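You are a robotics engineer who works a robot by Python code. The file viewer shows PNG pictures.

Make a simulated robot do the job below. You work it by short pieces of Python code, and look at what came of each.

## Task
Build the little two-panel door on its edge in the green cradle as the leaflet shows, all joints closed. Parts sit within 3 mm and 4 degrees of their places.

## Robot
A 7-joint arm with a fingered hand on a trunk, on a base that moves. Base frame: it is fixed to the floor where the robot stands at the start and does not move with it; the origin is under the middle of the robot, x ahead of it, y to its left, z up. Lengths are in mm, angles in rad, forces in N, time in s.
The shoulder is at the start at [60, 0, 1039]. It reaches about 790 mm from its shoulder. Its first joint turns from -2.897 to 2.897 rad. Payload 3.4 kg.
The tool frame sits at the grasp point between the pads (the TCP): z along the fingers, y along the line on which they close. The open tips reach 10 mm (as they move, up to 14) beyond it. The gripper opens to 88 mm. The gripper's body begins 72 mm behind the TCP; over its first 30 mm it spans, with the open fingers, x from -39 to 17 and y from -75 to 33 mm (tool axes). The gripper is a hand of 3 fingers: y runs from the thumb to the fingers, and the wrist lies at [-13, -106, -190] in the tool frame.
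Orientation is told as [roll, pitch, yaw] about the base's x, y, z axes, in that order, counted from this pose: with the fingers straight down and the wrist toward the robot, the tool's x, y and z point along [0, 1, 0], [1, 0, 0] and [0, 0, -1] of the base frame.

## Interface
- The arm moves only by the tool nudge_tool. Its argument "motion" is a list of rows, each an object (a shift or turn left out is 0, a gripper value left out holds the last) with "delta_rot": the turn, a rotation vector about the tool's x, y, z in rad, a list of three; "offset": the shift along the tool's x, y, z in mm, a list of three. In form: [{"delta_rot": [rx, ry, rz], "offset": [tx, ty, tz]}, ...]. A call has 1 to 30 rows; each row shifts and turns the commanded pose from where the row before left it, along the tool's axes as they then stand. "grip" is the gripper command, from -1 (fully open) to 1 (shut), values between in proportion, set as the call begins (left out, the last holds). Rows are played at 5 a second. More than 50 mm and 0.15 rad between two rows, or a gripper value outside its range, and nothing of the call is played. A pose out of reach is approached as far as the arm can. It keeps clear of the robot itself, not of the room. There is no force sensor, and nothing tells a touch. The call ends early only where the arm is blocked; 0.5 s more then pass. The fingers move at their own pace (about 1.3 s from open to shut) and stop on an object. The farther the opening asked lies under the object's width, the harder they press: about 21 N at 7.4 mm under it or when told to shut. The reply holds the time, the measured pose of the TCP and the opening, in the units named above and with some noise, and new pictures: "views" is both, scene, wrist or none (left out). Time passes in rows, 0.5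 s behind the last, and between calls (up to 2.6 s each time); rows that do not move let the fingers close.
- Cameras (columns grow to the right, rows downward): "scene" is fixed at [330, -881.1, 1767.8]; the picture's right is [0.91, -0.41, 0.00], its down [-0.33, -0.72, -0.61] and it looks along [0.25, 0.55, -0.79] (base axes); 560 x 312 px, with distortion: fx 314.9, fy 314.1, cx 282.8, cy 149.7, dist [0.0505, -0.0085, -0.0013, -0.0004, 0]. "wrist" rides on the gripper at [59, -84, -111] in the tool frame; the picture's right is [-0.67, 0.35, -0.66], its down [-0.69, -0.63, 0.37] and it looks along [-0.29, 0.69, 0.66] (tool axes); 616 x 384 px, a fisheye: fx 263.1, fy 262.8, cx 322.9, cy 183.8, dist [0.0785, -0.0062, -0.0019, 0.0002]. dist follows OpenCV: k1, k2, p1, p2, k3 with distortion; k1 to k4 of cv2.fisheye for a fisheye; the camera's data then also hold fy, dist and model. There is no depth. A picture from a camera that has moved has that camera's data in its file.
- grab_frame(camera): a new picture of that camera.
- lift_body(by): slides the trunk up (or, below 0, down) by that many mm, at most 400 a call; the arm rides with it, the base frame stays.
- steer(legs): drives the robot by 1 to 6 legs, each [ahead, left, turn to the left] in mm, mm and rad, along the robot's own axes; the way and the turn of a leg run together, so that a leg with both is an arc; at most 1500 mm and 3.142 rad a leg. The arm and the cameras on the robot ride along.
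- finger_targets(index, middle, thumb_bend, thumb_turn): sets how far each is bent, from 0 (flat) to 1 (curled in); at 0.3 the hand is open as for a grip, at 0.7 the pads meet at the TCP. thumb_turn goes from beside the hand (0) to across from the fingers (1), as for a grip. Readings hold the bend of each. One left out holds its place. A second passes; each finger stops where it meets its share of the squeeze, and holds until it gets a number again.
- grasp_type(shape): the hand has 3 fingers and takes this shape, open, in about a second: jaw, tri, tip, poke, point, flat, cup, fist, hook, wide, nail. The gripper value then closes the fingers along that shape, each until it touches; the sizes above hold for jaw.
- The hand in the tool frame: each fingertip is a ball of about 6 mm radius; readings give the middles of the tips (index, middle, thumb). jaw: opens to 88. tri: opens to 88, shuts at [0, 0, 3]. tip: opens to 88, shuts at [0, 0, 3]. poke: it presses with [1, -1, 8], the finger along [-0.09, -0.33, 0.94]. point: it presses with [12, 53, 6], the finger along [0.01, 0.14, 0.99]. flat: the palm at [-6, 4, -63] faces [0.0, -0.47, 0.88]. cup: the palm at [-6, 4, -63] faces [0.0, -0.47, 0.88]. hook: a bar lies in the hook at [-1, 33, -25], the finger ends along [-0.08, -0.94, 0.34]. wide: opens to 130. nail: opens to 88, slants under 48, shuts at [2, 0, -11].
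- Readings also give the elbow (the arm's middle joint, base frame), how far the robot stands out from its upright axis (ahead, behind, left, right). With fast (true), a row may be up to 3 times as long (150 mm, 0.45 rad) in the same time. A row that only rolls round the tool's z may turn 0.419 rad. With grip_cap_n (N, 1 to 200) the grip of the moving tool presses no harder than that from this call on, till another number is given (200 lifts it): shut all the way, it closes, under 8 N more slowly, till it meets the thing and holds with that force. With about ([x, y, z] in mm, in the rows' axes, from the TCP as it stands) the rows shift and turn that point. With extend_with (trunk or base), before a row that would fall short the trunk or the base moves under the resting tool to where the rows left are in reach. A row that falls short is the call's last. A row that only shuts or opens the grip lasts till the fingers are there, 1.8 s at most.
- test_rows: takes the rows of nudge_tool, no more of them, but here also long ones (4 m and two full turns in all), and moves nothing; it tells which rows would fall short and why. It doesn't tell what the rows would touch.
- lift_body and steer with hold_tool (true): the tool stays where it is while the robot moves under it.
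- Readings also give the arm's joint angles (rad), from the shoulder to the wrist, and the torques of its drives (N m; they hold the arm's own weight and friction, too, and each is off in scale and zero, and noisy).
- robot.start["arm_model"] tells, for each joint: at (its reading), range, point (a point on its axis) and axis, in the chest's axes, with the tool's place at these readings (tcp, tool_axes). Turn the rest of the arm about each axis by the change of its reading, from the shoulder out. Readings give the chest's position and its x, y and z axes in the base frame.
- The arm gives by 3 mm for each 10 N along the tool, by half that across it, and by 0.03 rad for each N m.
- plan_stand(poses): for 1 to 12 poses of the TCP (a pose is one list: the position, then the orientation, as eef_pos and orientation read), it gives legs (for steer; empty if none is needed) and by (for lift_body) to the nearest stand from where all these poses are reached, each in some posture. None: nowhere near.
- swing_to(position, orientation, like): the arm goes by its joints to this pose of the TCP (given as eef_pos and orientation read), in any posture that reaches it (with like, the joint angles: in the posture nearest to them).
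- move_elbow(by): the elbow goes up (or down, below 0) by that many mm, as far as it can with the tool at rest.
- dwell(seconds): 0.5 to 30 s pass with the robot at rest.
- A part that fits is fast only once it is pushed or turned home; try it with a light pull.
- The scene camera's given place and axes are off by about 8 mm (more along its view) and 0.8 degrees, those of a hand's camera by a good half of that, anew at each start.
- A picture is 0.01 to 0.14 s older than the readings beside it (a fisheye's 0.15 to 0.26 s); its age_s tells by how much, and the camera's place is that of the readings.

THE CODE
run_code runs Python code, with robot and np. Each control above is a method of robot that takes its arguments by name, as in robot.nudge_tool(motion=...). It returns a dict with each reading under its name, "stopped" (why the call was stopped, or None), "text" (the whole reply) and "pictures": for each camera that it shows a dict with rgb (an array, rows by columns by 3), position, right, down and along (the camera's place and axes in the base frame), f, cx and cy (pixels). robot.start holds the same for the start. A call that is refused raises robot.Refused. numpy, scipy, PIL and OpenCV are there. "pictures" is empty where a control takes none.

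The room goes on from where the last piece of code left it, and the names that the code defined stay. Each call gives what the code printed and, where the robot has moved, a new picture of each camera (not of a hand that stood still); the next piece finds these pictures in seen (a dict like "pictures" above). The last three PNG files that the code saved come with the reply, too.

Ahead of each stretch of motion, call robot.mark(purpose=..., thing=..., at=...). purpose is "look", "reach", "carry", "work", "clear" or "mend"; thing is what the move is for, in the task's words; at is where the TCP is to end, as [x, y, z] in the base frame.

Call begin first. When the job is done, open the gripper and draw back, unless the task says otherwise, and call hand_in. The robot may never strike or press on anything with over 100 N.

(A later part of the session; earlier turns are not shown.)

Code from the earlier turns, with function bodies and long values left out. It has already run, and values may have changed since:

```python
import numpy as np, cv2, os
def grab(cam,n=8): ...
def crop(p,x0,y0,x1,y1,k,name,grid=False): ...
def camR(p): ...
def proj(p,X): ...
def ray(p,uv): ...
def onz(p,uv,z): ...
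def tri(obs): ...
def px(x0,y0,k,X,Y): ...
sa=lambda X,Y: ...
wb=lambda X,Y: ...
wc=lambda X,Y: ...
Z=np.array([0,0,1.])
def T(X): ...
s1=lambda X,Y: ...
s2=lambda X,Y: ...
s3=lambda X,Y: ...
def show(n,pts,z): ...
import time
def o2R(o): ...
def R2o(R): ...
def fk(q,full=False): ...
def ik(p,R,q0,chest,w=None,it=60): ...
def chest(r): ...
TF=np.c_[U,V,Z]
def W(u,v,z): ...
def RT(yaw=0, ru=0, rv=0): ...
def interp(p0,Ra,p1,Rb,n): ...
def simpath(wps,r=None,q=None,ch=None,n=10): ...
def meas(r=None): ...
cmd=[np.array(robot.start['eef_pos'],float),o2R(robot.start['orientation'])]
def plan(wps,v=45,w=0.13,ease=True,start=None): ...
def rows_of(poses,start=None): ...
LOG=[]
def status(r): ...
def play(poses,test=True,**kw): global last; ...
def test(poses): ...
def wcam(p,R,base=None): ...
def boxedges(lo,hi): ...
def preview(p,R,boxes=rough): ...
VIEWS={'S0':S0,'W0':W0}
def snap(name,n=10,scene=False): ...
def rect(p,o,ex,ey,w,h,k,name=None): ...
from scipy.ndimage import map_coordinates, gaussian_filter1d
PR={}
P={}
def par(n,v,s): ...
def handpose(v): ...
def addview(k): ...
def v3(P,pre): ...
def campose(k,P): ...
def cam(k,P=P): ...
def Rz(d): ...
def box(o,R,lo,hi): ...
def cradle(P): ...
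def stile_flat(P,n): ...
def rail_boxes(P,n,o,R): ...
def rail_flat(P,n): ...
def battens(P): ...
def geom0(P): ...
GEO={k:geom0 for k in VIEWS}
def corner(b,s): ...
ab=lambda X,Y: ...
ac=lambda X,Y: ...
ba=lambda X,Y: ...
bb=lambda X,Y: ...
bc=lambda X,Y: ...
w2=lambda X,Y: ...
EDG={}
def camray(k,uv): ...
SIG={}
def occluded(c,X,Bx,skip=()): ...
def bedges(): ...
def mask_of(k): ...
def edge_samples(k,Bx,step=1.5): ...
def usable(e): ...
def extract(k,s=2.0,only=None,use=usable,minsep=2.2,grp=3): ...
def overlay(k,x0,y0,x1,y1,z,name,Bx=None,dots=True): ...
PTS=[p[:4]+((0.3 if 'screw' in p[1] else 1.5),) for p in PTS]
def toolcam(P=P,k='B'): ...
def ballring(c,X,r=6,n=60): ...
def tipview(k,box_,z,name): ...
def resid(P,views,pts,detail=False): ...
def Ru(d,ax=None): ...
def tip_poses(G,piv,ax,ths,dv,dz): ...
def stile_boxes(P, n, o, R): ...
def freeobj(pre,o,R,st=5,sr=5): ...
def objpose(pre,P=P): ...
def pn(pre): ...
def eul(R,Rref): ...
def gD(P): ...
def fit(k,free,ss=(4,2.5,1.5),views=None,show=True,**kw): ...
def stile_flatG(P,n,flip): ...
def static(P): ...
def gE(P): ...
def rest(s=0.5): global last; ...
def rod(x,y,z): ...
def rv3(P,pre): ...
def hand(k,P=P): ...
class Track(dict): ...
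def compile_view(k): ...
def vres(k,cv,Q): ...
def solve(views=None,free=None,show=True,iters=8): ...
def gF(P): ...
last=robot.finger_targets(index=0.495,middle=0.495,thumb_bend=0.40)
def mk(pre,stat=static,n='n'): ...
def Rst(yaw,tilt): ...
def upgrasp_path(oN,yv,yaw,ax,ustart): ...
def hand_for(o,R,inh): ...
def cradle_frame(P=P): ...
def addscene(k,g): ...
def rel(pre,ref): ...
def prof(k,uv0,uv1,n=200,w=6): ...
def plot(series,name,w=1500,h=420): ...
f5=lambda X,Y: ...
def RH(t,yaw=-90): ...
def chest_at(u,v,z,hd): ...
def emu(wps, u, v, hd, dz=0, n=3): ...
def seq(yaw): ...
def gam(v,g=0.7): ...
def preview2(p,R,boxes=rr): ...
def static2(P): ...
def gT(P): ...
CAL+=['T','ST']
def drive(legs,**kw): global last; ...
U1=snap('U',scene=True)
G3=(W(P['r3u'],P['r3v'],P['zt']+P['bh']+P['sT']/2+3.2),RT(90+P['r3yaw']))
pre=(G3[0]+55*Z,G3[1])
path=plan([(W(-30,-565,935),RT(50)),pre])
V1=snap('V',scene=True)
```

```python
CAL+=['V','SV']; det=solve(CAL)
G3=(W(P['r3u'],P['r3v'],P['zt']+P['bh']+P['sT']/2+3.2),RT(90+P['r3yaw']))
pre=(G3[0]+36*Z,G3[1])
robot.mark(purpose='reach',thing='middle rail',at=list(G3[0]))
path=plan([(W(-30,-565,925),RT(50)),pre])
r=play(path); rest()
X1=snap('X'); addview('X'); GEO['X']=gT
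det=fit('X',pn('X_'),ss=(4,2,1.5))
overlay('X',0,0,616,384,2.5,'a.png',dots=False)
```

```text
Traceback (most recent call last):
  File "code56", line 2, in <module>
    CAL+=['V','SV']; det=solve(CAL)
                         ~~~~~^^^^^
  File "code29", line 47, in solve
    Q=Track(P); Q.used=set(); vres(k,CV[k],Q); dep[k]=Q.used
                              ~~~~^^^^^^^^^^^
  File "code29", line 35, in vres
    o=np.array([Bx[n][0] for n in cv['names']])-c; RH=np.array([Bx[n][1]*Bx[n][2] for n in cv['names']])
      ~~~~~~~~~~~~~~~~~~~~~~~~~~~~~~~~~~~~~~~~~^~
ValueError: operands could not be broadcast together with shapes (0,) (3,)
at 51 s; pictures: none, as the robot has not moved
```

```python
extract('SV',s=1.5); det=solve(CAL)
G3=(W(P['r3u'],P['r3v'],P['zt']+P['bh']+P['sT']/2+3.2),RT(90+P['r3yaw']))
pre=(G3[0]+36*Z,G3[1])
robot.mark(purpose='reach',thing='middle rail',at=list(G3[0]))
path=plan([(W(-30,-565,925),RT(50)),pre])
r=play(path); rest()
X1=snap('X'); addview('X'); GEO['X']=gT
det=fit('X',pn('X_'),ss=(4,2,1.5))
overlay('X',0,0,616,384,2.5,'a.png',dots=False)
```

```text
cost 665.2 n 12666: zt 800.40±0.18; tu -161.61±0.35; tyaw -0.41±0.04; cu -3.02±0.27; cv -7.51±0.27; cyaw -0.26±0.04; pa 69.43±0.08; pb 269.03±0.20; pt 14.09±0.11; wi 14.86±0.09; li 220.33±0.24; wt 20.90±0.12; wte 23.62±0.26; g 59.96±0.12; wh 23.43±0.09; sa 54.01±0.24; sb 254.44±0.30; sh 0.15±0.33; sL 439.39±0.42; sW 45.01±0.08; sT 26.86±0.07; bh 10.82±0.08; nu 106.60±0.51; nv 376.10±0.28; nyaw -0.37±0.05; fu 107.31±0.49; fv 466.81±0.32; fyaw -0.37±0.04; rL 189.75±0.30; rW 44.68±0.12; tl 24.00±5.00; tw 22.00±5.00; tt 8.00±2.00; r1u -14.44±0.40; r1v -376.94±0.42; r1yaw -0.21±0.12; r2u -14.81±0.43; r2v -457.07±0.47; r2yaw -0.15±0.10; r3u -15.40±0.46; r3v -537.27±0.53; r3yaw -0.21±0.11; b1u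 -31.17±0.34; b2u 248.32±0.31; bw 17.58±0.06; bv0 336.73±0.27; bv1 515.00±10.00; wtx -3.55±0.28; wrx -0.14±0.06; stx -2.26±1.77; srx -0.26±0.08; wty -1.26±0.30; wry 0.62±0.05; sty 1.03±1.09; sry 0.24±0.08; wtz -1.05±0.27; wrz -0.31±0.05; stz 5.97±1.88; srz -0.02±0.06; gw 9.77±0.06; ge 11.17±0.15
t 54.7 stopped None tcp(T) [ -12.84 -535.94  866.5 ] err(T) [2.56 1.33 2.66] rot err deg [-0.11  0.17 -0.15] width 57.6 bend [0.44, 0.44, 0.44, 0.99]
  q [0.784, 1.487, 1.492, 0.935, -0.817, 1.637, -1.676] tq [-0.47, -11.75, 3.96, -0.68, 0.42, 0.04, -0.02] elbow [-303. -568. 1056.] chest [118.9, -604.0, 1037.2] tips [[5.4, 35.0, 3.8], [-9.1, 35.0, 2.8], [-0.2, -36.3, 3.2]]
t 55.2 stopped None tcp(T) [ -12.74 -535.97  866.6 ] err(T) [2.66 1.3  2.76] rot err deg [-0.11  0.17 -0.26] width 57.6 bend [0.44, 0.44, 0.44, 0.99]
  q [0.784, 1.487, 1.492, 0.937, -0.817, 1.635, -1.672] tq [-0.11, -12.19, 4.26, -0.54, 0.48, 0.08, -0.04] elbow [-303. -568. 1056.] chest [118.8, -604.0, 1037.2] tips [[5.4, 35.0, 3.8], [-9.1, 35.0, 2.8], [-0.2, -36.3, 3.2]]
cost 177.0 n 604: X_tx -0.26±0.11; X_ty 0.18±0.07; X_tz -0.30±0.10; X_rx -0.02±0.03; X_ry 0.05±0.06; X_rz 0.01±0.02
at 55 s; pictures: scene, wrist, a.png
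```

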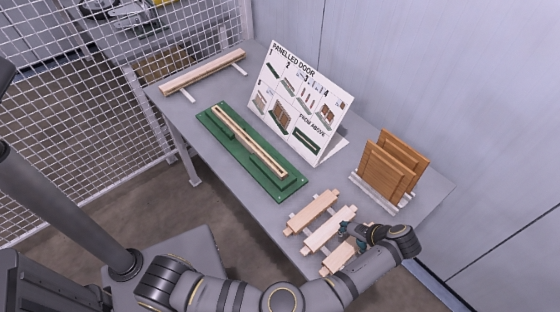

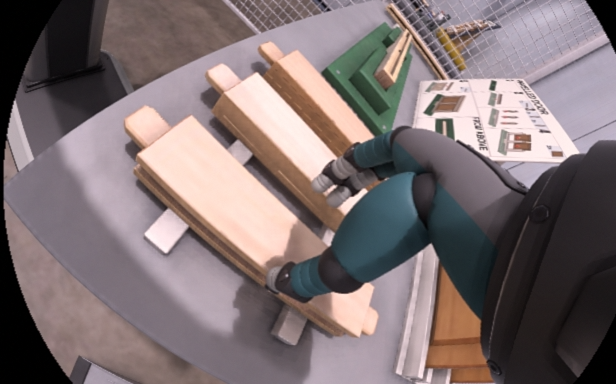

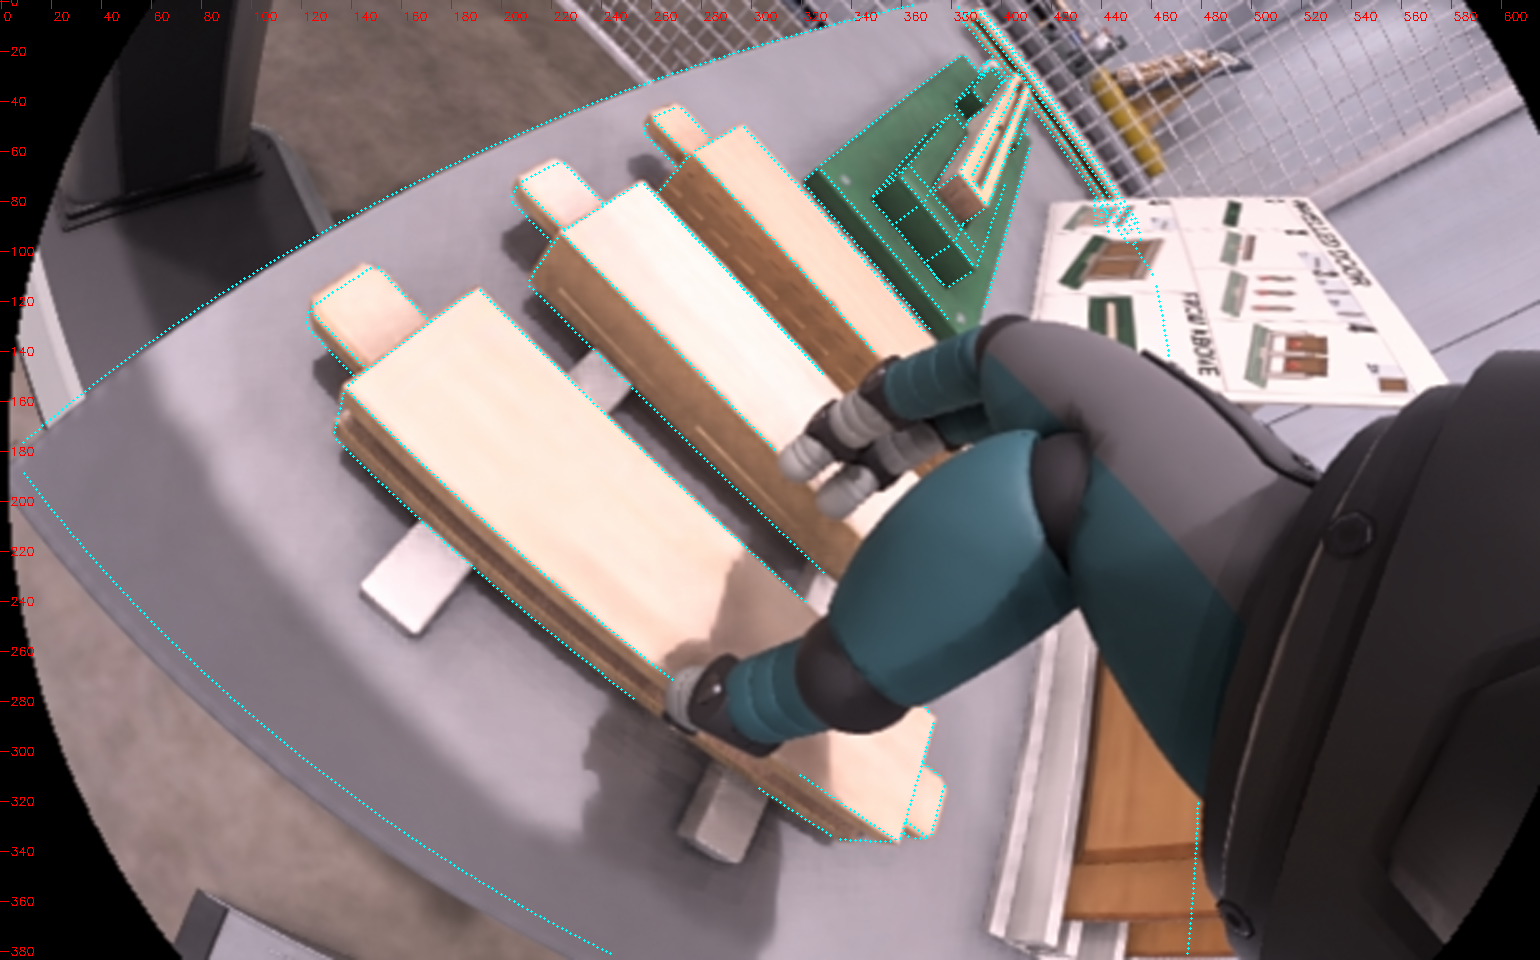

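```python
_us=usable
def usable2(e):
    n=e['n']
    if n[-2:] in('tA','tB'): return e['ax']==0
    return _us(e)
extract.__defaults__=(2.0,None,usable2,2.2,3)
for k in ('X','V','U'): extract(k,s=1.5)
CAL.append('X'); det=solve(CAL)
def sync(k):
    p,R=hand(k); print('sync',(p-cmd[0])@TF,eul(R,cmd[1])); cmd[0],cmd[1]=p.copy(),R.copy()
sync('X')
G3=(W(P['r3u']-0.5,P['r3v']+1.3,P['zt']+P['bh']+P['sT']/2+2.8),RT(90+P['r3yaw']))
r=play(plan([(G3[0]+15*Z,G3[1]),G3],v=15))
r=play([G3],grip=1); rest()
Y1=snap('Y'); addview('Y')
def rail_full(P,n,o,R,gs):
    B=rail_boxes(P,n,o,R)
    for s in gs: B[n+'G%d'%s]=box(o,R,(-P['rL']/2,s*(P['rW']/2-0.2),-P['gw']/2),(P['rL']/2,s*(P['rW']/2+0.02),P['gw']/2))
    return B
GS={'r1':(1,),'r2':(1,),'r3':(1,-1)}
def mkr(free,flat=(),stat=None):
    # free: dict name -> pose prefix
    def g(P):
        B=(stat or static2)(P)
        for n in flat: B.update(rail_flat(P,n))
        for n,pre in free.items(): B.update(rail_full(P,n,*objpose(pre,P),GS[n]))
        return B
    return g
b=rail_flat(P,'r3')['r3']; freeobj('Yr_',b[0],b[1],3,3); GEO['Y']=mkr({'r3':'Yr_'},('r1','r2'))
det=fit('Y',pn('Y_')+pn('Yr_'))
o,R=objpose('Yr_'); p,R_=hand('Y'); print(T(o),eul(R,TF),(p+np.array(last['fingertips'])@R_.T-o)@R,(p-cmd[0])@TF)
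overlay('Y',60,30,480,384,3.6,'a.png')
```

```text
cost 845.8 n 13365: zt 800.26±0.18; tu -161.58±0.31; tyaw -0.38±0.04; cu -3.05±0.24; cv -7.72±0.23; cyaw -0.25±0.03; pa 69.54±0.08; pb 269.22±0.18; pt 13.83±0.10; wi 14.90±0.09; li 220.52±0.23; wt 20.85±0.12; wte 23.48±0.25; g 59.98±0.12; wh 23.42±0.08; sa 54.09±0.24; sb 254.55±0.29; sh 0.31±0.33; sL 439.26±0.40; sW 44.96±0.08; sT 26.85±0.06; bh 11.11±0.08; nu 106.98±0.50; nv 376.22±0.27; nyaw -0.37±0.05; fu 107.46±0.48; fv 466.82±0.32; fyaw -0.37±0.04; rL 190.00±0.24; rW 44.96±0.09; tl 24.00±5.00; tw 22.75±0.09; tt 6.35±0.16; r1u -14.45±0.34; r1v -376.84±0.35; r1yaw -0.34±0.09; r2u -14.88±0.36; r2v -456.98±0.38; r2yaw -0.27±0.07; r3u -15.35±0.39; r3v -537.36±0.42; r3yaw -0.37±0.05; b1u -30.91±0.32; b2u 248.35±0.31; bw 17.51±0.06; bv0 336.91±0.27; bv1 515.00±10.00; wtx -3.44±0.27; wrx -0.17±0.05; stx -3.02±1.73; srx -0.20±0.07; wty -1.23±0.29; wry 0.62±0.05; sty 0.52±1.04; sry 0.26±0.08; wtz -1.03±0.26; wrz -0.32±0.05; stz 4.88±1.73; srz -0.05±0.06; gw 9.75±0.06; ge 11.16±0.15
sync [1.68 2.14 2.48] [-0.11  0.24 -0.26]
t 56.6 stopped None tcp(T) [ -16.76 -536.88  828.  ] err(T) [-0.91 -0.82  0.41] rot err deg [-0.11  0.17 -0.1 ] width 57.6 bend [0.44, 0.44, 0.44, 0.99]
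  q [0.798, 1.545, 1.463, 0.956, -0.848, 1.585, -1.705] tq [0.05, -11.61, 4.1, -0.5, 0.43, 0.05, -0.09] elbow [-307. -570. 1038.] chest [117.6, -603.3, 1033.7] tips [[5.4, 35.0, 3.8], [-9.1, 35.0, 2.8], [-0.2, -36.3, 3.2]]
t 58.0 stopped None tcp(T) [ -16.64 -536.49  828.6 ] err(T) [-0.8  -0.43  1.01] rot err deg [ 0.    0.11 -0.16] width 36.1 bend [0.55, 0.55, 0.53, 1.0]
  q [0.798, 1.545, 1.464, 0.955, -0.846, 1.585, -1.705] tq [-0.48, -11.17, 3.76, -0.22, 0.38, 0.01, -0.09] elbow [-307. -570. 1038.] chest [117.4, -603.5, 1033.8] tips [[5.0, 22.5, 2.6], [-8.4, 23.2, 3.0], [-0.1, -25.7, 3.1]]
t 58.5 stopped None tcp(T) [ -16.53 -536.11  828.6 ] err(T) [-0.69 -0.05  1.01] rot err deg [ 0.    0.11 -0.16] width 33.7 bend [0.55, 0.55, 0.55, 1.0]
  q [0.799, 1.545, 1.464, 0.955, -0.846, 1.585, -1.705] tq [-0.29, -10.92, 3.45, -0.23, 0.23, 0.08, -0.05] elbow [-307. -570. 1038.] chest [117.5, -603.4, 1033.7] tips [[5.1, 21.9, 2.9], [-8.4, 23.2, 3.0], [-1.0, -23.9, 2.5]]
cost 162.3 n 752: Y_tx 0.37±0.18; Y_ty -2.04±0.22; Y_tz 0.74±0.20; Y_rx -0.16±0.02; Y_ry 0.06±0.06; Y_rz -0.02±0.03; Yr_tx -0.22±0.18; Yr_ty -0.40±0.27; Yr_tz 1.27±0.24; Yr_rx -0.75±0.18; Yr_ry -0.31±0.15; Yr_rz -0.58±0.10
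[[ -15.57 -537.76  826.06]] [-0.75 -0.31 -0.96] [[ -6.51  21.72   0.3 ]
 [  6.98  23.13   0.08]
 [ -0.05 -24.03   0.09]] [-0.95 -1.81  1.35]
at 58 s; pictures: scene, wrist, a.png
```

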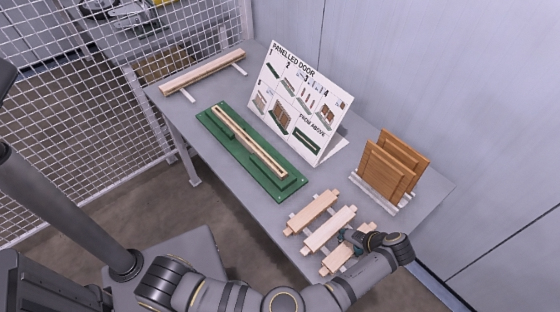

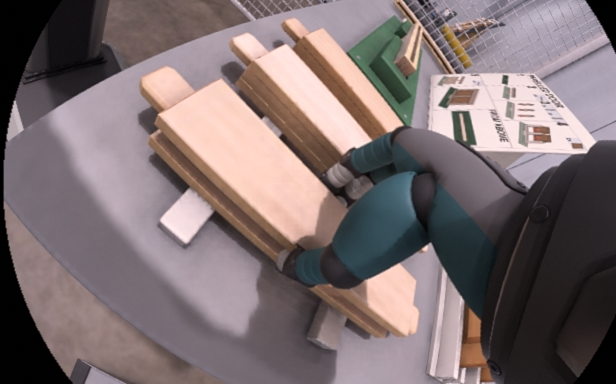

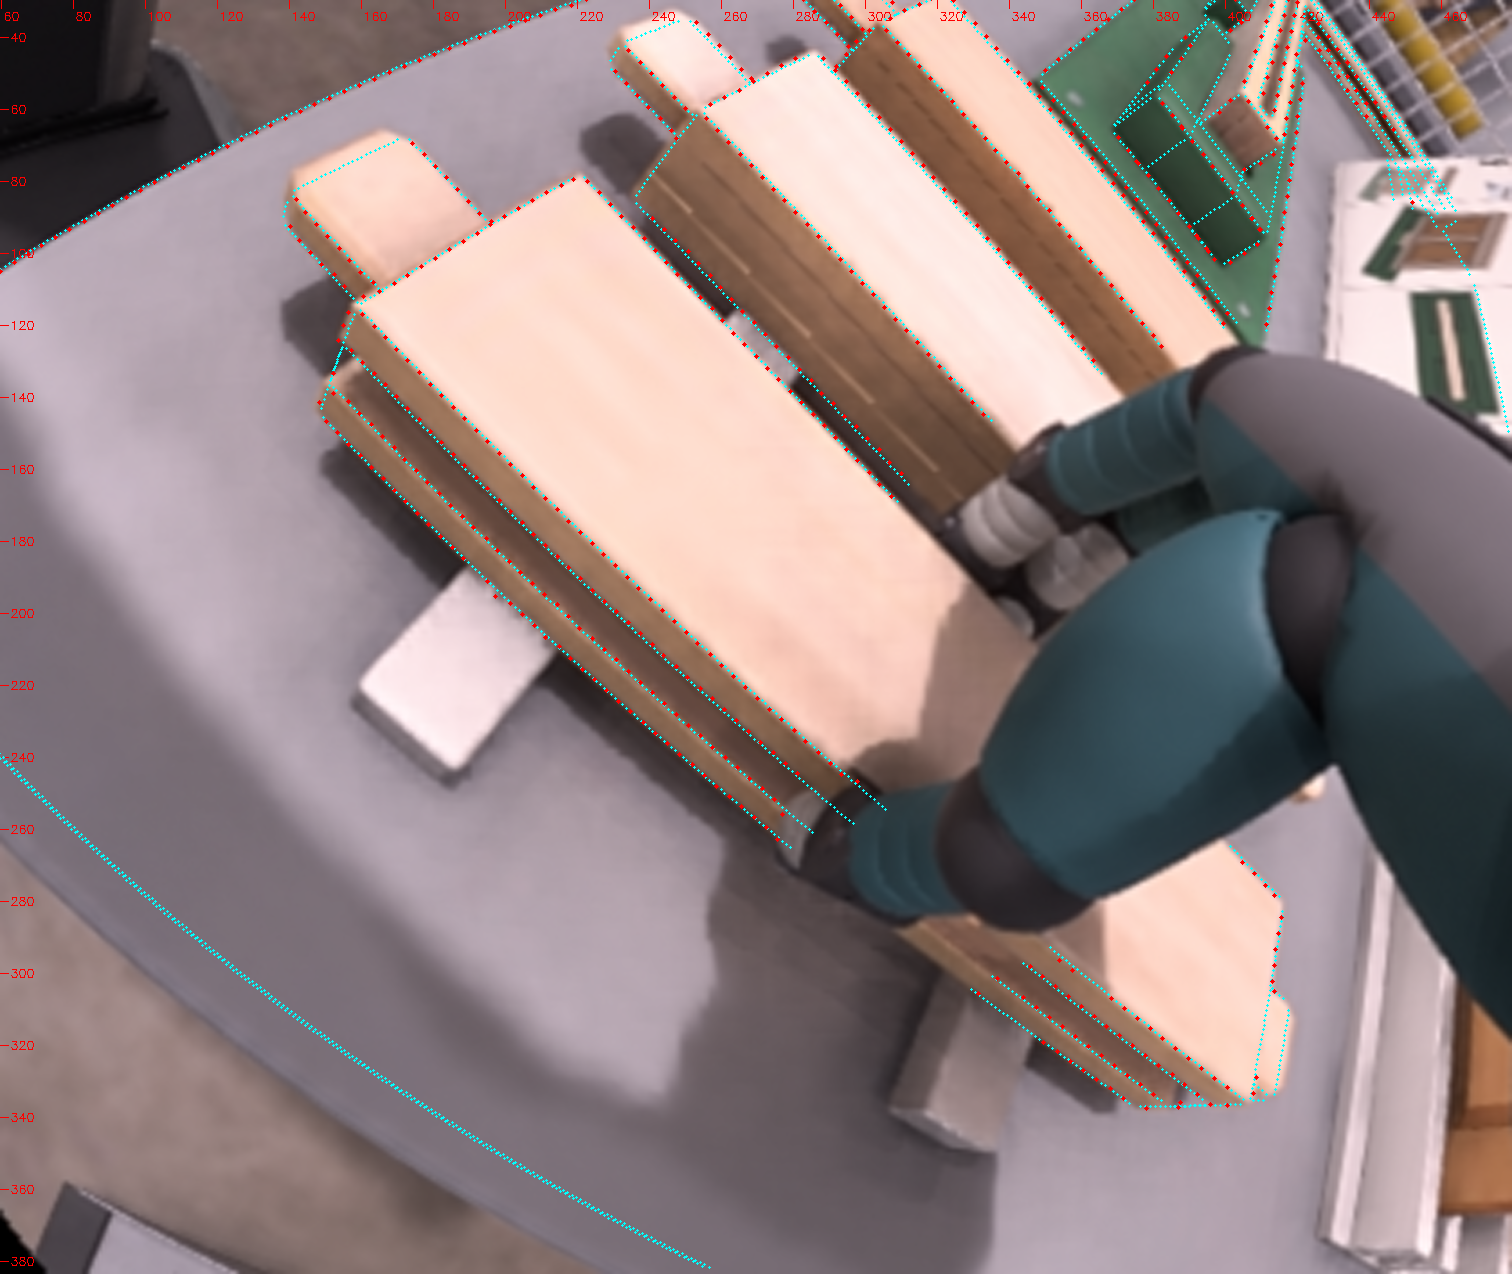

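```python
def inhand(k,pre):
    p0,R0_=hand(k); o,R=objpose(pre); return (R0_.T@(o-p0),R0_.T@R)
INH=inhand('Y','Yr_'); print(INH[0])
def rail_seat(dv,flip=False,P=P):
    o,R=objpose('Bs_',P); ex=R[:,0]; up=R[:,1]
    Rr=np.c_[up,ex,np.cross(up,ex)]
    if flip: Rr=Rr@np.diag([1,-1,-1.])
    return o+up*(P['sW']/2+P['rL']/2)+ex*dv,Rr
so,sR=rail_seat(0); print(T(so),sR.T@TF)
hov=hand_for(so+38*Z,sR,INH); print(T(hov[0]),eul(hov[1],RH(90,90)))
wp=[(cmd[0]+30*Z,cmd[1]),(W(-18,-475,925),RH(20,90)),(W(-12,-300,985),RH(55,90)),(W(-4,-90,1012),RH(85,90)),hov]
path=plan(wp,v=42,w=0.13); test(path)
for p,R in path[::2]:
    o=p+R@INH[0]; x=(R@INH[1])[:,0]; print(T(o)[0].round(),T(o+122*x)[0].round(),T(o-122*x)[0].round(),T(p+R@[59,-84,-111])[0].round())
```

```text
[-1.24  0.12  2.88]
[[ -4.2   -7.96 954.62]] [[-0.01 -0.    1.  ]
 [ 0.    1.    0.  ]
 [-1.    0.   -0.01]]
[[ -7.08  -8.12 991.39]] [-0.42  0.13  0.5 ]
18 rows: every row is in reach
fingertips at the last pose, as now bent (base frame): [[510.0, -120.0, 985.0], [510.0, -119.0, 999.0], [523.0, -164.0, 991.0]]
[ -15. -536.  841.] [ 107. -538.  842.] [-137. -534.  840.] [ -75. -620.  955.]
[ -15. -510.  898.] [ 105. -511.  918.] [-136. -509.  878.] [ -93. -594. 1001.]
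[ -16. -466.  928.] [  96. -467.  977.] [-128. -465.  880.] [-115. -550. 1010.]
[ -14. -405.  955.] [  83. -406. 1030.] [-110. -405.  881.] [-130. -490. 1010.]
[ -10. -329.  978.] [  67. -330. 1072.] [ -87. -328.  884.] [-136. -413. 1005.]
[  -7. -251.  994.] [  47. -252. 1104.] [ -60. -249.  884.] [-136. -335.  991.]
[  -3. -172. 1007.] [  26. -173. 1126.] [ -32. -171.  888.] [-128. -256.  977.]
[  -1.  -93. 1013.] [   9.  -94. 1135.] [-11. -92. 891.] [-120. -177.  963.]
[ -3. -23. 998.] [  -2.  -23. 1120.] [ -4. -23. 876.] [-118. -108.  940.]
at 58 s; pictures: scene, wrist
```

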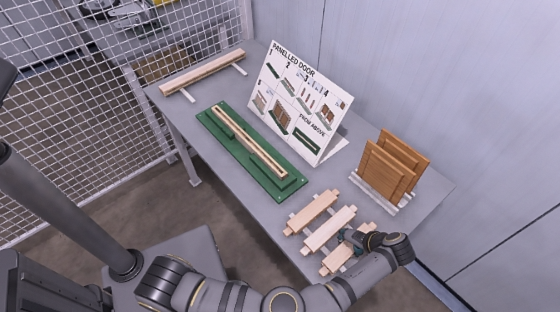

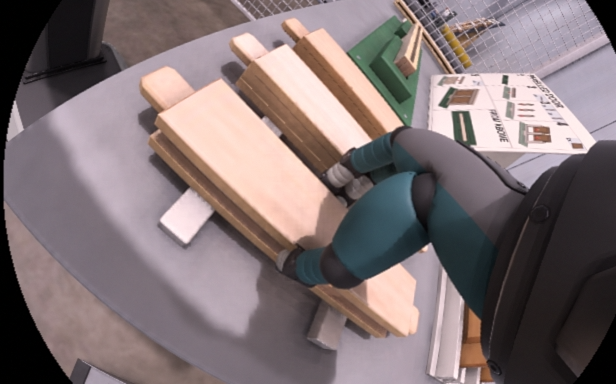

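```python
PR['Bs_rx']=(0,0.03); PR['Bs_rz']=(0,0.02); P['Bs_rx']=0; P['Bs_rz']=0
so,sR=rail_seat(0); hov=hand_for(so+38*Z,sR,INH)
wp=[(cmd[0]+30*Z,cmd[1]),(W(-18,-475,925),RH(20,90)),(W(-12,-300,985),RH(55,90)),(W(-4,-90,1012),RH(85,90)),hov]
robot.mark(purpose='carry',thing='middle rail',at=list(hov[0]-38*Z))
r=play(plan(wp,v=42,w=0.13)); rest()
snap('Z',scene=True); addview('Z')
p,R=hand('Z'); freeobj('Zr_',p+R@INH[0],R@INH[1],2,2); GEO['Z']=mkr({'r3':'Zr_'},('r1','r2')); addscene('SZ',GEO['Z'])
overlay('Z',0,0,616,384,2.5,'a.png')
```

```text
t 63.7 stopped None tcp(T) [ -8.38  -6.2  991.9 ] err(T) [-2.2   1.86  0.49] rot err deg [-0.25  0.21  0.1 ] width 32.8 bend [0.56, 0.55, 0.55, 1.0]
  q [-0.225, 0.757, 0.901, 2.035, 0.047, -1.0, -2.164] tq [0.25, -9.1, 3.32, -3.61, -0.51, -0.68, -0.07] elbow [-264. -340. 1213.] chest [118.0, -602.1, 1039.1] tips [[6.2, 21.5, 3.0], [-8.4, 23.2, 3.0], [-1.0, -23.9, 2.5]]
t 64.2 stopped None tcp(T) [ -8.35  -6.1  992.  ] err(T) [-2.17  1.96  0.59] rot err deg [-0.25  0.21  0.1 ] width 32.7 bend [0.56, 0.55, 0.55, 1.0]
  q [-0.225, 0.757, 0.901, 2.035, 0.047, -1.0, -2.164] tq [-0.2, -8.69, 3.12, -3.89, -0.42, -0.76, -0.12] elbow [-266. -343. 1214.] chest [118.0, -602.0, 1039.1] tips [[6.2, 21.5, 3.0], [-8.4, 23.2, 3.0], [0.4, -24.1, 2.0]]
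at 64 s; pictures: scene, wrist, a.png
```

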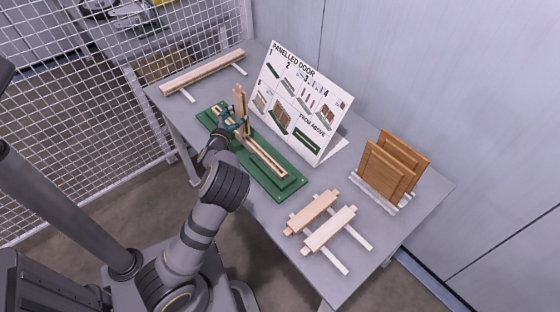

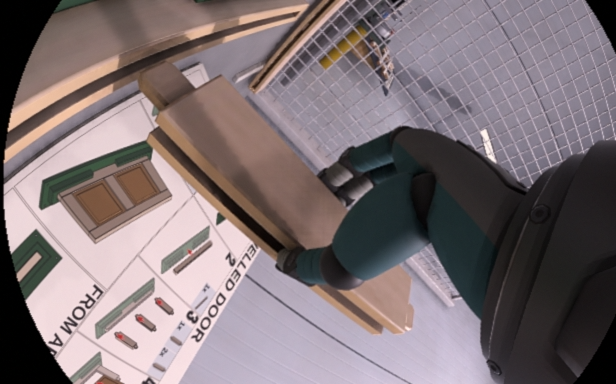

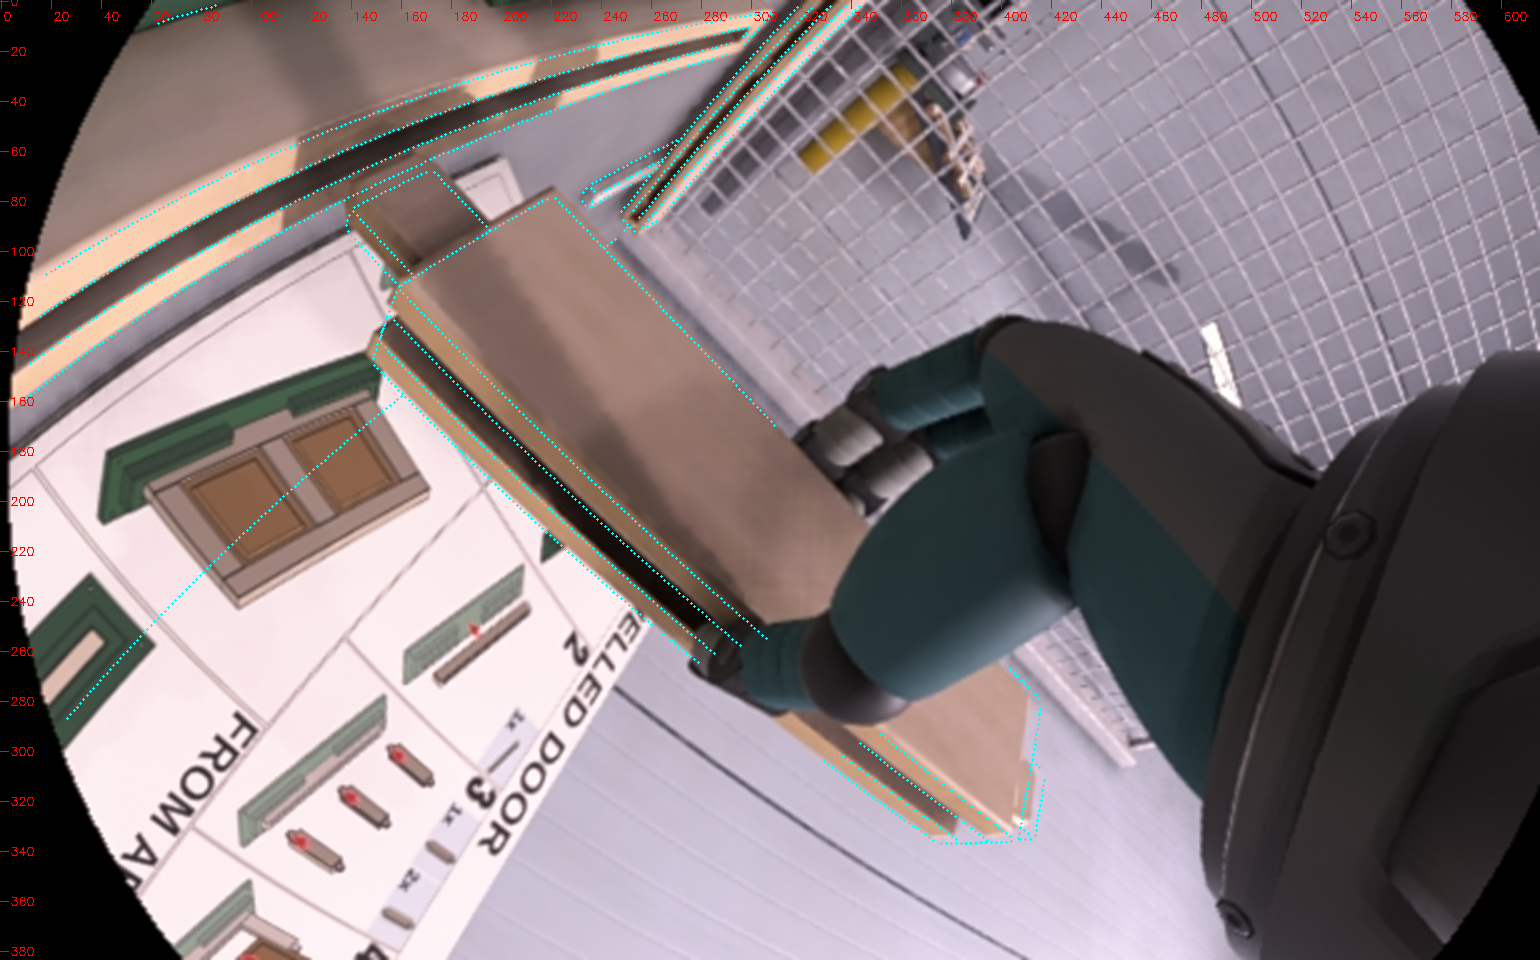

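```python
par('bev',1.0,0.5); par('tbev',1.0,1.0); par('tc',3,1); PR['tl']=(27,3); P['tl']=27; PR['sT']=(27.5,2); PR['sW']=(45.5,2); par('rbh',11,1.5)
def stile_boxes(P,n,o,R):
    L=P['sL']/2-P['ge']; w=P['sW']/2; t=P['sT']/2; g=P['gw']/2
    return {n:(o,R,np.array([P['sL']/2,w,t])),n+'G':box(o,R,(-L,w-0.2,-g),(L,w+0.02,g)),
            n+'La':box(o,R,(-L,0,g),(L,w,t)),n+'Lb':box(o,R,(-L,0,-g),(L,w,-t))}
def rail_full(P,n,o,R,gs):
    L=P['rL']/2; w=P['rW']/2; t=P['sT']/2; g=P['gw']/2; a=P['tw']/2; b=P['tt']/2; c=P['tc']; e=L+P['tl']
    B={n:(o,R,np.array([L,w,t])),n+'tA':box(o,R,(L,-a,-b),(e-c,a,b)),n+'tB':box(o,R,(-L,-a,-b),(-e+c,a,b))}
    k=c*0.5
    B[n+'eA']=box(o,R,(e-c,-a+c,-b+k),(e,a-c,b-k)); B[n+'eB']=box(o,R,(-e+c,-a+c,-b+k),(-e,a-c,b-k))
    y0=-w if -1 in gs else 0
    B[n+'La']=box(o,R,(-L,y0,g),(L,w,t)); B[n+'Lb']=box(o,R,(-L,y0,-g),(L,w,-t))
    return B
def rail_flat(P,n): return rail_full(P,n,W(P[n+'u'],P[n+'v'],P['zt']+P['rbh']+P['sT']/2),TF@Rz(P[n+'yaw']),GS[n])
def geom0(P):
    B=static(P); b=stile_flat(P,'n'); B.update(stile_boxes(P,'n',b[0],b[1]))
    for n in ('r1','r2','r3'): B.update(rail_flat(P,n))
    return B
for k in ('S0','W0','A','B','C'): GEO[k]=geom0
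PTS=[p for p in PTS if 'screw' in p[1]]
def kind(n):
    if n in('n','f','r1','r2','r3'): return 'wood'
    if n[-2:] in('La','Lb'): return 'lip'
    if n[-2:] in('tA','tB'): return 'ten'
    if n[-2:] in('eA','eB'): return 'tip'
    if n[-1]=='G': return 'G'
    if n[0]=='p' and n!='plate': return 'panel'
    return 'other'
BEV={'wood':'bev','lip':'bev','ten':'tbev'}
def usable2(e):
    n=e['n']; kd=kind(n)
    if kd=='lip': return e['ax']==0 and e['vis'][1] and e['sA'][2]==(-1 if n[-1]=='a' else 1) and (e['sA'][1]==1 or n[:2]=='r3')
    if kd=='G': return e['ax']==2 and e['vis'][1] and e['sA'][1]==1
    if kd=='ten': return e['ax']==0
    if kd=='tip': return e['ax']==1 and e['sA'][0]==(1 if n[-1]=='A' else -1) and not all(e['vis'].values())
    if kd in('wood','panel'): return True
    return _us(e)
def inset(b,e,cpos):
    oth=list(e['vis']); w=np.zeros(3)
    if all(e['vis'].values()):
        for i in oth: w[i]=0.5*e['sA'][i]
        return w,True
    A_,B_=corner(b,e['sA']),corner(b,e['sB']); m=np.abs(b[1].T@np.cross(A_-cpos,B_-cpos))
    i=min(oth,key=lambda i:m[i]); w[i]=e['sA'][i]; return w,False
def extract(k,s=2.0,only=None,minsep=2.0,grp=3):
    Bx=GEO[k](P); c=cam(k); E=edge_samples(k,Bx); im=VIEWS[k]['rgb'].astype(np.float32); res=[]; dbg=[]
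    from scipy.ndimage import spline_filter
    if 'spl' not in VIEWS[k]: VIEWS[k]['spl']=[spline_filter(im[...,ch],3) for ch in range(3)]
    spl=VIEWS[k]['spl']
    E=[e for e in E if kind(e['n']) in('other','wood','ten','panel') or usable2(e)]
    for e in E:
        bn=BEV.get(kind(e['n'])); e['bn']=bn; b=Bx[e['n']]; e['w'],e['crease']=inset(b,e,c['position'])
        A_,B_=corner(b,e['sA']),corner(b,e['sB']); X=A_+np.outer(e['t'],B_-A_); e['mmpx']=np.linalg.norm(X-c['position'],axis=1).mean()/c['f']
        if bn: e['uv']=proj(c,X-b[1]@e['w']*P[bn])
    alluv=np.vstack([e['uv'] for e in E]); allid=np.concatenate([[i]*len(e['uv']) for i,e in enumerate(E)]); alltg=np.vstack([e['tg'] for e in E])
    off=np.arange(-s-1,s+1.01,0.1)
    for i,e in enumerate(E):
        if not usable2(e) or (only and not only(e)): continue
        nr=np.c_[-e['tg'][:,1],e['tg'][:,0]]; pts=[]
        S=e['uv'][:,None,:]+off[None,:,None]*nr[:,None,:]
        prof=np.stack([map_coordinates(spl[ch],[S[...,1],S[...,0]],order=3,mode='mirror',prefilter=False) for ch in range(3)],-1)
        for j in range(0,len(nr)-1,grp):
            sl=slice(j,j+grp); uv=e['uv'][sl]
            if np.linalg.norm(uv[-1]-uv[0])>2*grp: continue
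            mid=uv.mean(0); nn=nr[sl].mean(0); D=alluv-mid; dn=np.abs(D@nn); dt=np.abs(D@e['tg'][j])
            if ((allid!=i)&(dn<minsep)&(dn>0.25)&(dt<1.0)&(np.abs(alltg@e['tg'][j])>0.7)).any(): continue
            g=np.linalg.norm(gaussian_filter1d(prof[sl].mean(0),4,axis=0,order=1,mode='nearest'),axis=1)*10
            inn=np.where(np.abs(off)<=s+0.01)[0]; b=inn[np.argmax(g[inn])]
            if b in(inn[0],inn[-1]) or g[b]<12: continue
            d=off[b]+0.1*0.5*(g[b-1]-g[b+1])/(g[b-1]-2*g[b]+g[b+1]); pts.append(mid+d*nn)
        if pts:
            pts=np.array(pts); sg=0.3
            if e['bn'] and e['crease']: sg=np.hypot(0.35,0.45/e['mmpx'])
            if kind(e['n'])=='other' and e['sA'][2]==-1 and e['ax']!=2: sg=0.5
            if kind(e['n']) in('tip','G'): sg=0.6
            res.append((e['n'],e['sA'],e['sB'],camray(k,pts),sg*max(1,np.sqrt(len(pts)/5)),e['w'],e['bn'])); dbg.append(pts)
    EDG[k]=res; VIEWS[k]['dbg']=np.vstack(dbg) if dbg else np.zeros((0,2))
_cv=compile_view
def compile_view(k):
    c=_cv(k); ed=EDG.get(k,[])
    if ed: c['w']=np.array([e[5] for e in ed]); c['bi']=np.array([{None:0,'bev':1,'tbev':2}[e[6]] for e in ed])
    return c
_vr=vres
def vres(k,cv,Q):
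    if k=='TOOL': return _vr(k,cv,Q)
    if not cv['names']: return np.zeros(0)
    Bx=GEO[k](Q); c,M=campose(k,Q); out=[]
    o=np.array([Bx[n][0] for n in cv['names']])-c; RR=np.array([Bx[n][1] for n in cv['names']]); HH=np.array([Bx[n][2] for n in cv['names']])
    if 'eb' in cv:
        i=cv['eb']; ins=cv['w']*np.array([0,Q['bev'],Q['tbev']])[cv['bi']][:,None]
        a=o[i]+np.einsum('nij,nj->ni',RR[i],HH[i]*cv['sA']-ins); b=o[i]+np.einsum('nij,nj->ni',RR[i],HH[i]*cv['sB']-ins)
        n=np.cross(a,b)@M; n/=np.linalg.norm(n,axis=1)[:,None]
        out.append((n[cv['ei']]*cv['rays']).sum(1)*cv['f']/cv['sg'])
    if 'pb' in cv:
        i=cv['pb']; d=(o[i]+np.einsum('nij,nj->ni',RR[i],HH[i]*cv['ps']))@M; d/=np.linalg.norm(d,axis=1)[:,None]
        out.append(((d-cv['pr'])*cv['f']/cv['psg'][:,None]).ravel())
    return np.concatenate(out)
P['tt']=8.5; P['sT']+=0.6; P['sW']+=0.6; P['rW']+=0.6; P['bh']-=0.3; P['rbh']=P['bh']
for k in 'DEF': pass
GEO['D']=mk('Dn_'); GEO['F']=mk('Fn_')
CAL=['S0','W0','A','B','C','D','F','H','J','K','L','M','N','O','SO','T','ST','U','V','SV','X','Y']
t0=time.time()
for it in range(2):
    for k in CAL: extract(k,s=2.0 if it==0 else 1.5)
    det=solve(CAL,iters=4); print(time.time()-t0)
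print({n:round(float(P[n]),2) for n in P if '_t' in n and n.split('_')[0] in CAL})
for pre in ('Fn_','Ln_'):
    o,R=objpose(pre); b=(o,R,np.array([P['sL'],P['sW'],P['sT']])/2); print(pre,T(corner(b,(-0.63,-1,-1)))[0,2],T(corner(b,(0.63,-1,-1)))[0,2],P['zt']+P['bh'],eul(R,TF))
```

```text
cost 928.2 n 14179: zt 800.12±0.17; tu -161.85±0.29; tyaw -0.36±0.03; cu -3.00±0.22; cv -7.88±0.22; cyaw -0.23±0.03; pa 69.57±0.07; pb 269.40±0.18; pt 14.08±0.11; wi 14.85±0.09; li 220.69±0.23; wt 20.96±0.11; wte 22.86±0.25; g 60.03±0.12; wh 23.45±0.08; sa 54.10±0.24; sb 254.65±0.29; sh 0.30±0.33; sL 440.35±0.38; sW 45.47±0.09; sT 27.22±0.10; bh 10.72±0.09; nu 106.27±0.47; nv 376.13±0.27; nyaw -0.36±0.04; fu 106.79±0.48; fv 466.87±0.31; fyaw -0.36±0.03; rL 189.81±0.24; rW 45.07±0.10; tl 26.38±0.26; tw 22.55±0.18; tt 6.43±0.27; r1u -14.57±0.30; r1v -377.27±0.32; r1yaw -0.29±0.08; r2u -15.04±0.32; r2v -457.02±0.34; r2yaw -0.34±0.06; r3u -15.45±0.35; r3v -537.19±0.38; r3yaw -0.41±0.05; b1u -31.57±0.32; b2u 248.73±0.30; bw 17.65±0.06; bv0 336.48±0.27; bv1 515.00±10.00; wtx -3.26±0.26; wrx -0.19±0.05; stx -2.16±1.61; srx -0.26±0.07; wty -1.23±0.28; wry 0.63±0.05; sty 1.94±0.92; sry 0.25±0.07; wtz -1.43±0.25; wrz -0.35±0.05; stz 4.97±1.52; srz -0.08±0.05; gw 9.11±0.11; ge 11.58±0.27; bev 0.63±0.10; tbev -0.06±0.25; tc 2.02±0.90; rbh 12.71±0.16
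26.203054666519165
cost 794.1 n 14358: zt 800.12±0.17; tu -161.90±0.29; tyaw -0.36±0.03; cu -3.04±0.22; cv -7.90±0.22; cyaw -0.22±0.03; pa 69.55±0.07; pb 269.34±0.18; pt 14.11±0.11; wi 14.87±0.09; li 220.64±0.23; wt 20.95±0.11; wte 23.04±0.24; g 60.03±0.12; wh 23.49±0.07; sa 54.11±0.24; sb 254.61±0.29; sh 0.30±0.33; sL 440.28±0.38; sW 45.52±0.09; sT 27.22±0.10; bh 10.73±0.08; nu 106.18±0.46; nv 376.15±0.27; nyaw -0.37±0.04; fu 106.70±0.45; fv 466.95±0.31; fyaw -0.36±0.03; rL 189.88±0.24; rW 45.09±0.10; tl 26.17±0.24; tw 22.57±0.17; tt 6.47±0.26; r1u -14.56±0.30; r1v -377.26±0.32; r1yaw -0.25±0.08; r2u -15.04±0.32; r2v -457.04±0.34; r2yaw -0.33±0.06; r3u -15.38±0.35; r3v -537.23±0.38; r3yaw -0.41±0.05; b1u -31.61±0.31; b2u 248.81±0.30; bw 17.66±0.06; bv0 336.47±0.27; bv1 515.00±10.00; wtx -3.29±0.26; wrx -0.19±0.05; stx -1.90±1.59; srx -0.25±0.07; wty -1.29±0.28; wry 0.62±0.05; sty 1.76±0.92; sry 0.24±0.07; wtz -1.52±0.25; wrz -0.35±0.05; stz 4.83±1.52; srz -0.07±0.05; gw 9.09±0.11; ge 11.64±0.27; bev 0.65±0.10; tbev 0.03±0.24; tc 1.06±0.68; rbh 12.77±0.16
47.471028327941895
{'W0_tx': 0.49, 'W0_ty': 0.37, 'W0_tz': 0.22, 'A_tx': -0.07, 'A_ty': 0.2, 'A_tz': 0.07, 'B_tx': -0.56, 'B_ty': 0.18, 'B_tz': 0.19, 'C_tx': 0.48, 'C_ty': 0.33, 'C_tz': -0.27, 'D_tx': -0.05, 'D_ty': 0.0, 'D_tz': -0.38, 'F_tx': -0.05, 'F_ty': -0.47, 'F_tz': -0.58, 'H_tx': 0.34, 'H_ty': -0.28, 'H_tz': -0.08, 'J_tx': -0.37, 'J_ty': 1.01, 'J_tz': -0.3, 'K_tx': -0.39, 'K_ty': 0.67, 'K_tz': -0.75, 'L_tx': 0.26, 'L_ty': -0.59, 'L_tz': -0.59, 'M_tx': 0.18, 'M_ty': -0.32, 'M_tz': 0.13, 'N_tx': -0.96, 'N_ty': -0.3, 'N_tz': -0.48, 'O_tx': 0.13, 'O_ty': -0.49, 'O_tz': -0.81, 'T_tx': 0.37, 'T_ty': -0.81, 'T_tz': 0.3, 'U_tx': 0.54, 'U_ty': -0.43, 'U_tz': -0.29, 'V_tx': -0.03, 'V_ty': 1.11, 'V_tz': 1.28, 'X_tx': -0.32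, 'X_ty': 0.61, 'X_tz': 0.68, 'Y_tx': 0.12, 'Y_ty': -0.52, 'Y_tz': 0.66}
Fn_ 809.6300086244115 808.8955612070331 810.8501127136518 [68.42 -0.6  -1.17]
Ln_ 811.8085666778207 809.3909781297458 810.8501127136518 [71.39 -0.58 -1.72]
at 64 s; pictures: none, as the robot has not moved
```

```python
def tenon_report(pre,seat,k=None):
    o,R=objpose(pre); so,sR=seat; dn=R[:,0]*(-np.sign(R[2,0])); tip=o+dn*(P['rL']/2+P['tl']); ref=so-Z*P['rL']/2
    print('tip vs mortise mouth (u,v,z)',(tip-ref)@TF,'centre',(o-so)@TF,'rot',eul(R,sR),'sig',[round(float(SIG[n]),2) for n in pn(pre)])
    if k: p,Rh=hand(k); print('  tips in rail',((p+np.array(VIEWS[k]['r']['fingertips'])@Rh.T-o)@R).round(1).tolist(),'hand-cmd',(p-cmd[0])@TF,eul(Rh,cmd[1]))
    return tip-ref,R
det=fit('Z',pn('Z_')+pn('Zr_'),views=['Z','SZ'],ss=(4,2.5,1.5))
so,sR=rail_seat(0); print(T(so)); tenon_report('Zr_',(so,sR),'Z')
overlay('Z',60,0,320,200,5.6,'a.png'); overlay('SZ',205,75,285,165,13,'b.png')
```

```text
cost 84.6 n 890: Z_tx -1.22±0.22; Z_ty -0.26±0.46; Z_tz 1.39±0.18; Z_rx -0.34±0.02; Z_ry -0.06±0.05; Z_rz -0.50±0.06; Zr_tx 0.26±0.21; Zr_ty 0.16±0.46; Zr_tz 2.08±0.28; Zr_rx -1.34±0.22; Zr_ry 2.38±0.12; Zr_rz 1.58±0.09
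[[ -3.35  -8.07 954.98]]
tip vs mortise mouth (u,v,z) [-9.59 -1.26 11.97] centre [-4.03  2.58 37.95] rot [-1.84  2.63 -1.26] sig [0.21, 0.46, 0.28, 0.22, 0.12, 0.09]
  tips in rail [[-6.0, 21.4, -0.6], [8.6, 22.9, -0.1], [-0.8, -24.3, -0.6]] hand-cmd [-3.26  2.33  1.44] [-0.61  0.26 -0.37]
at 64 s; pictures: a.png, b.png
```

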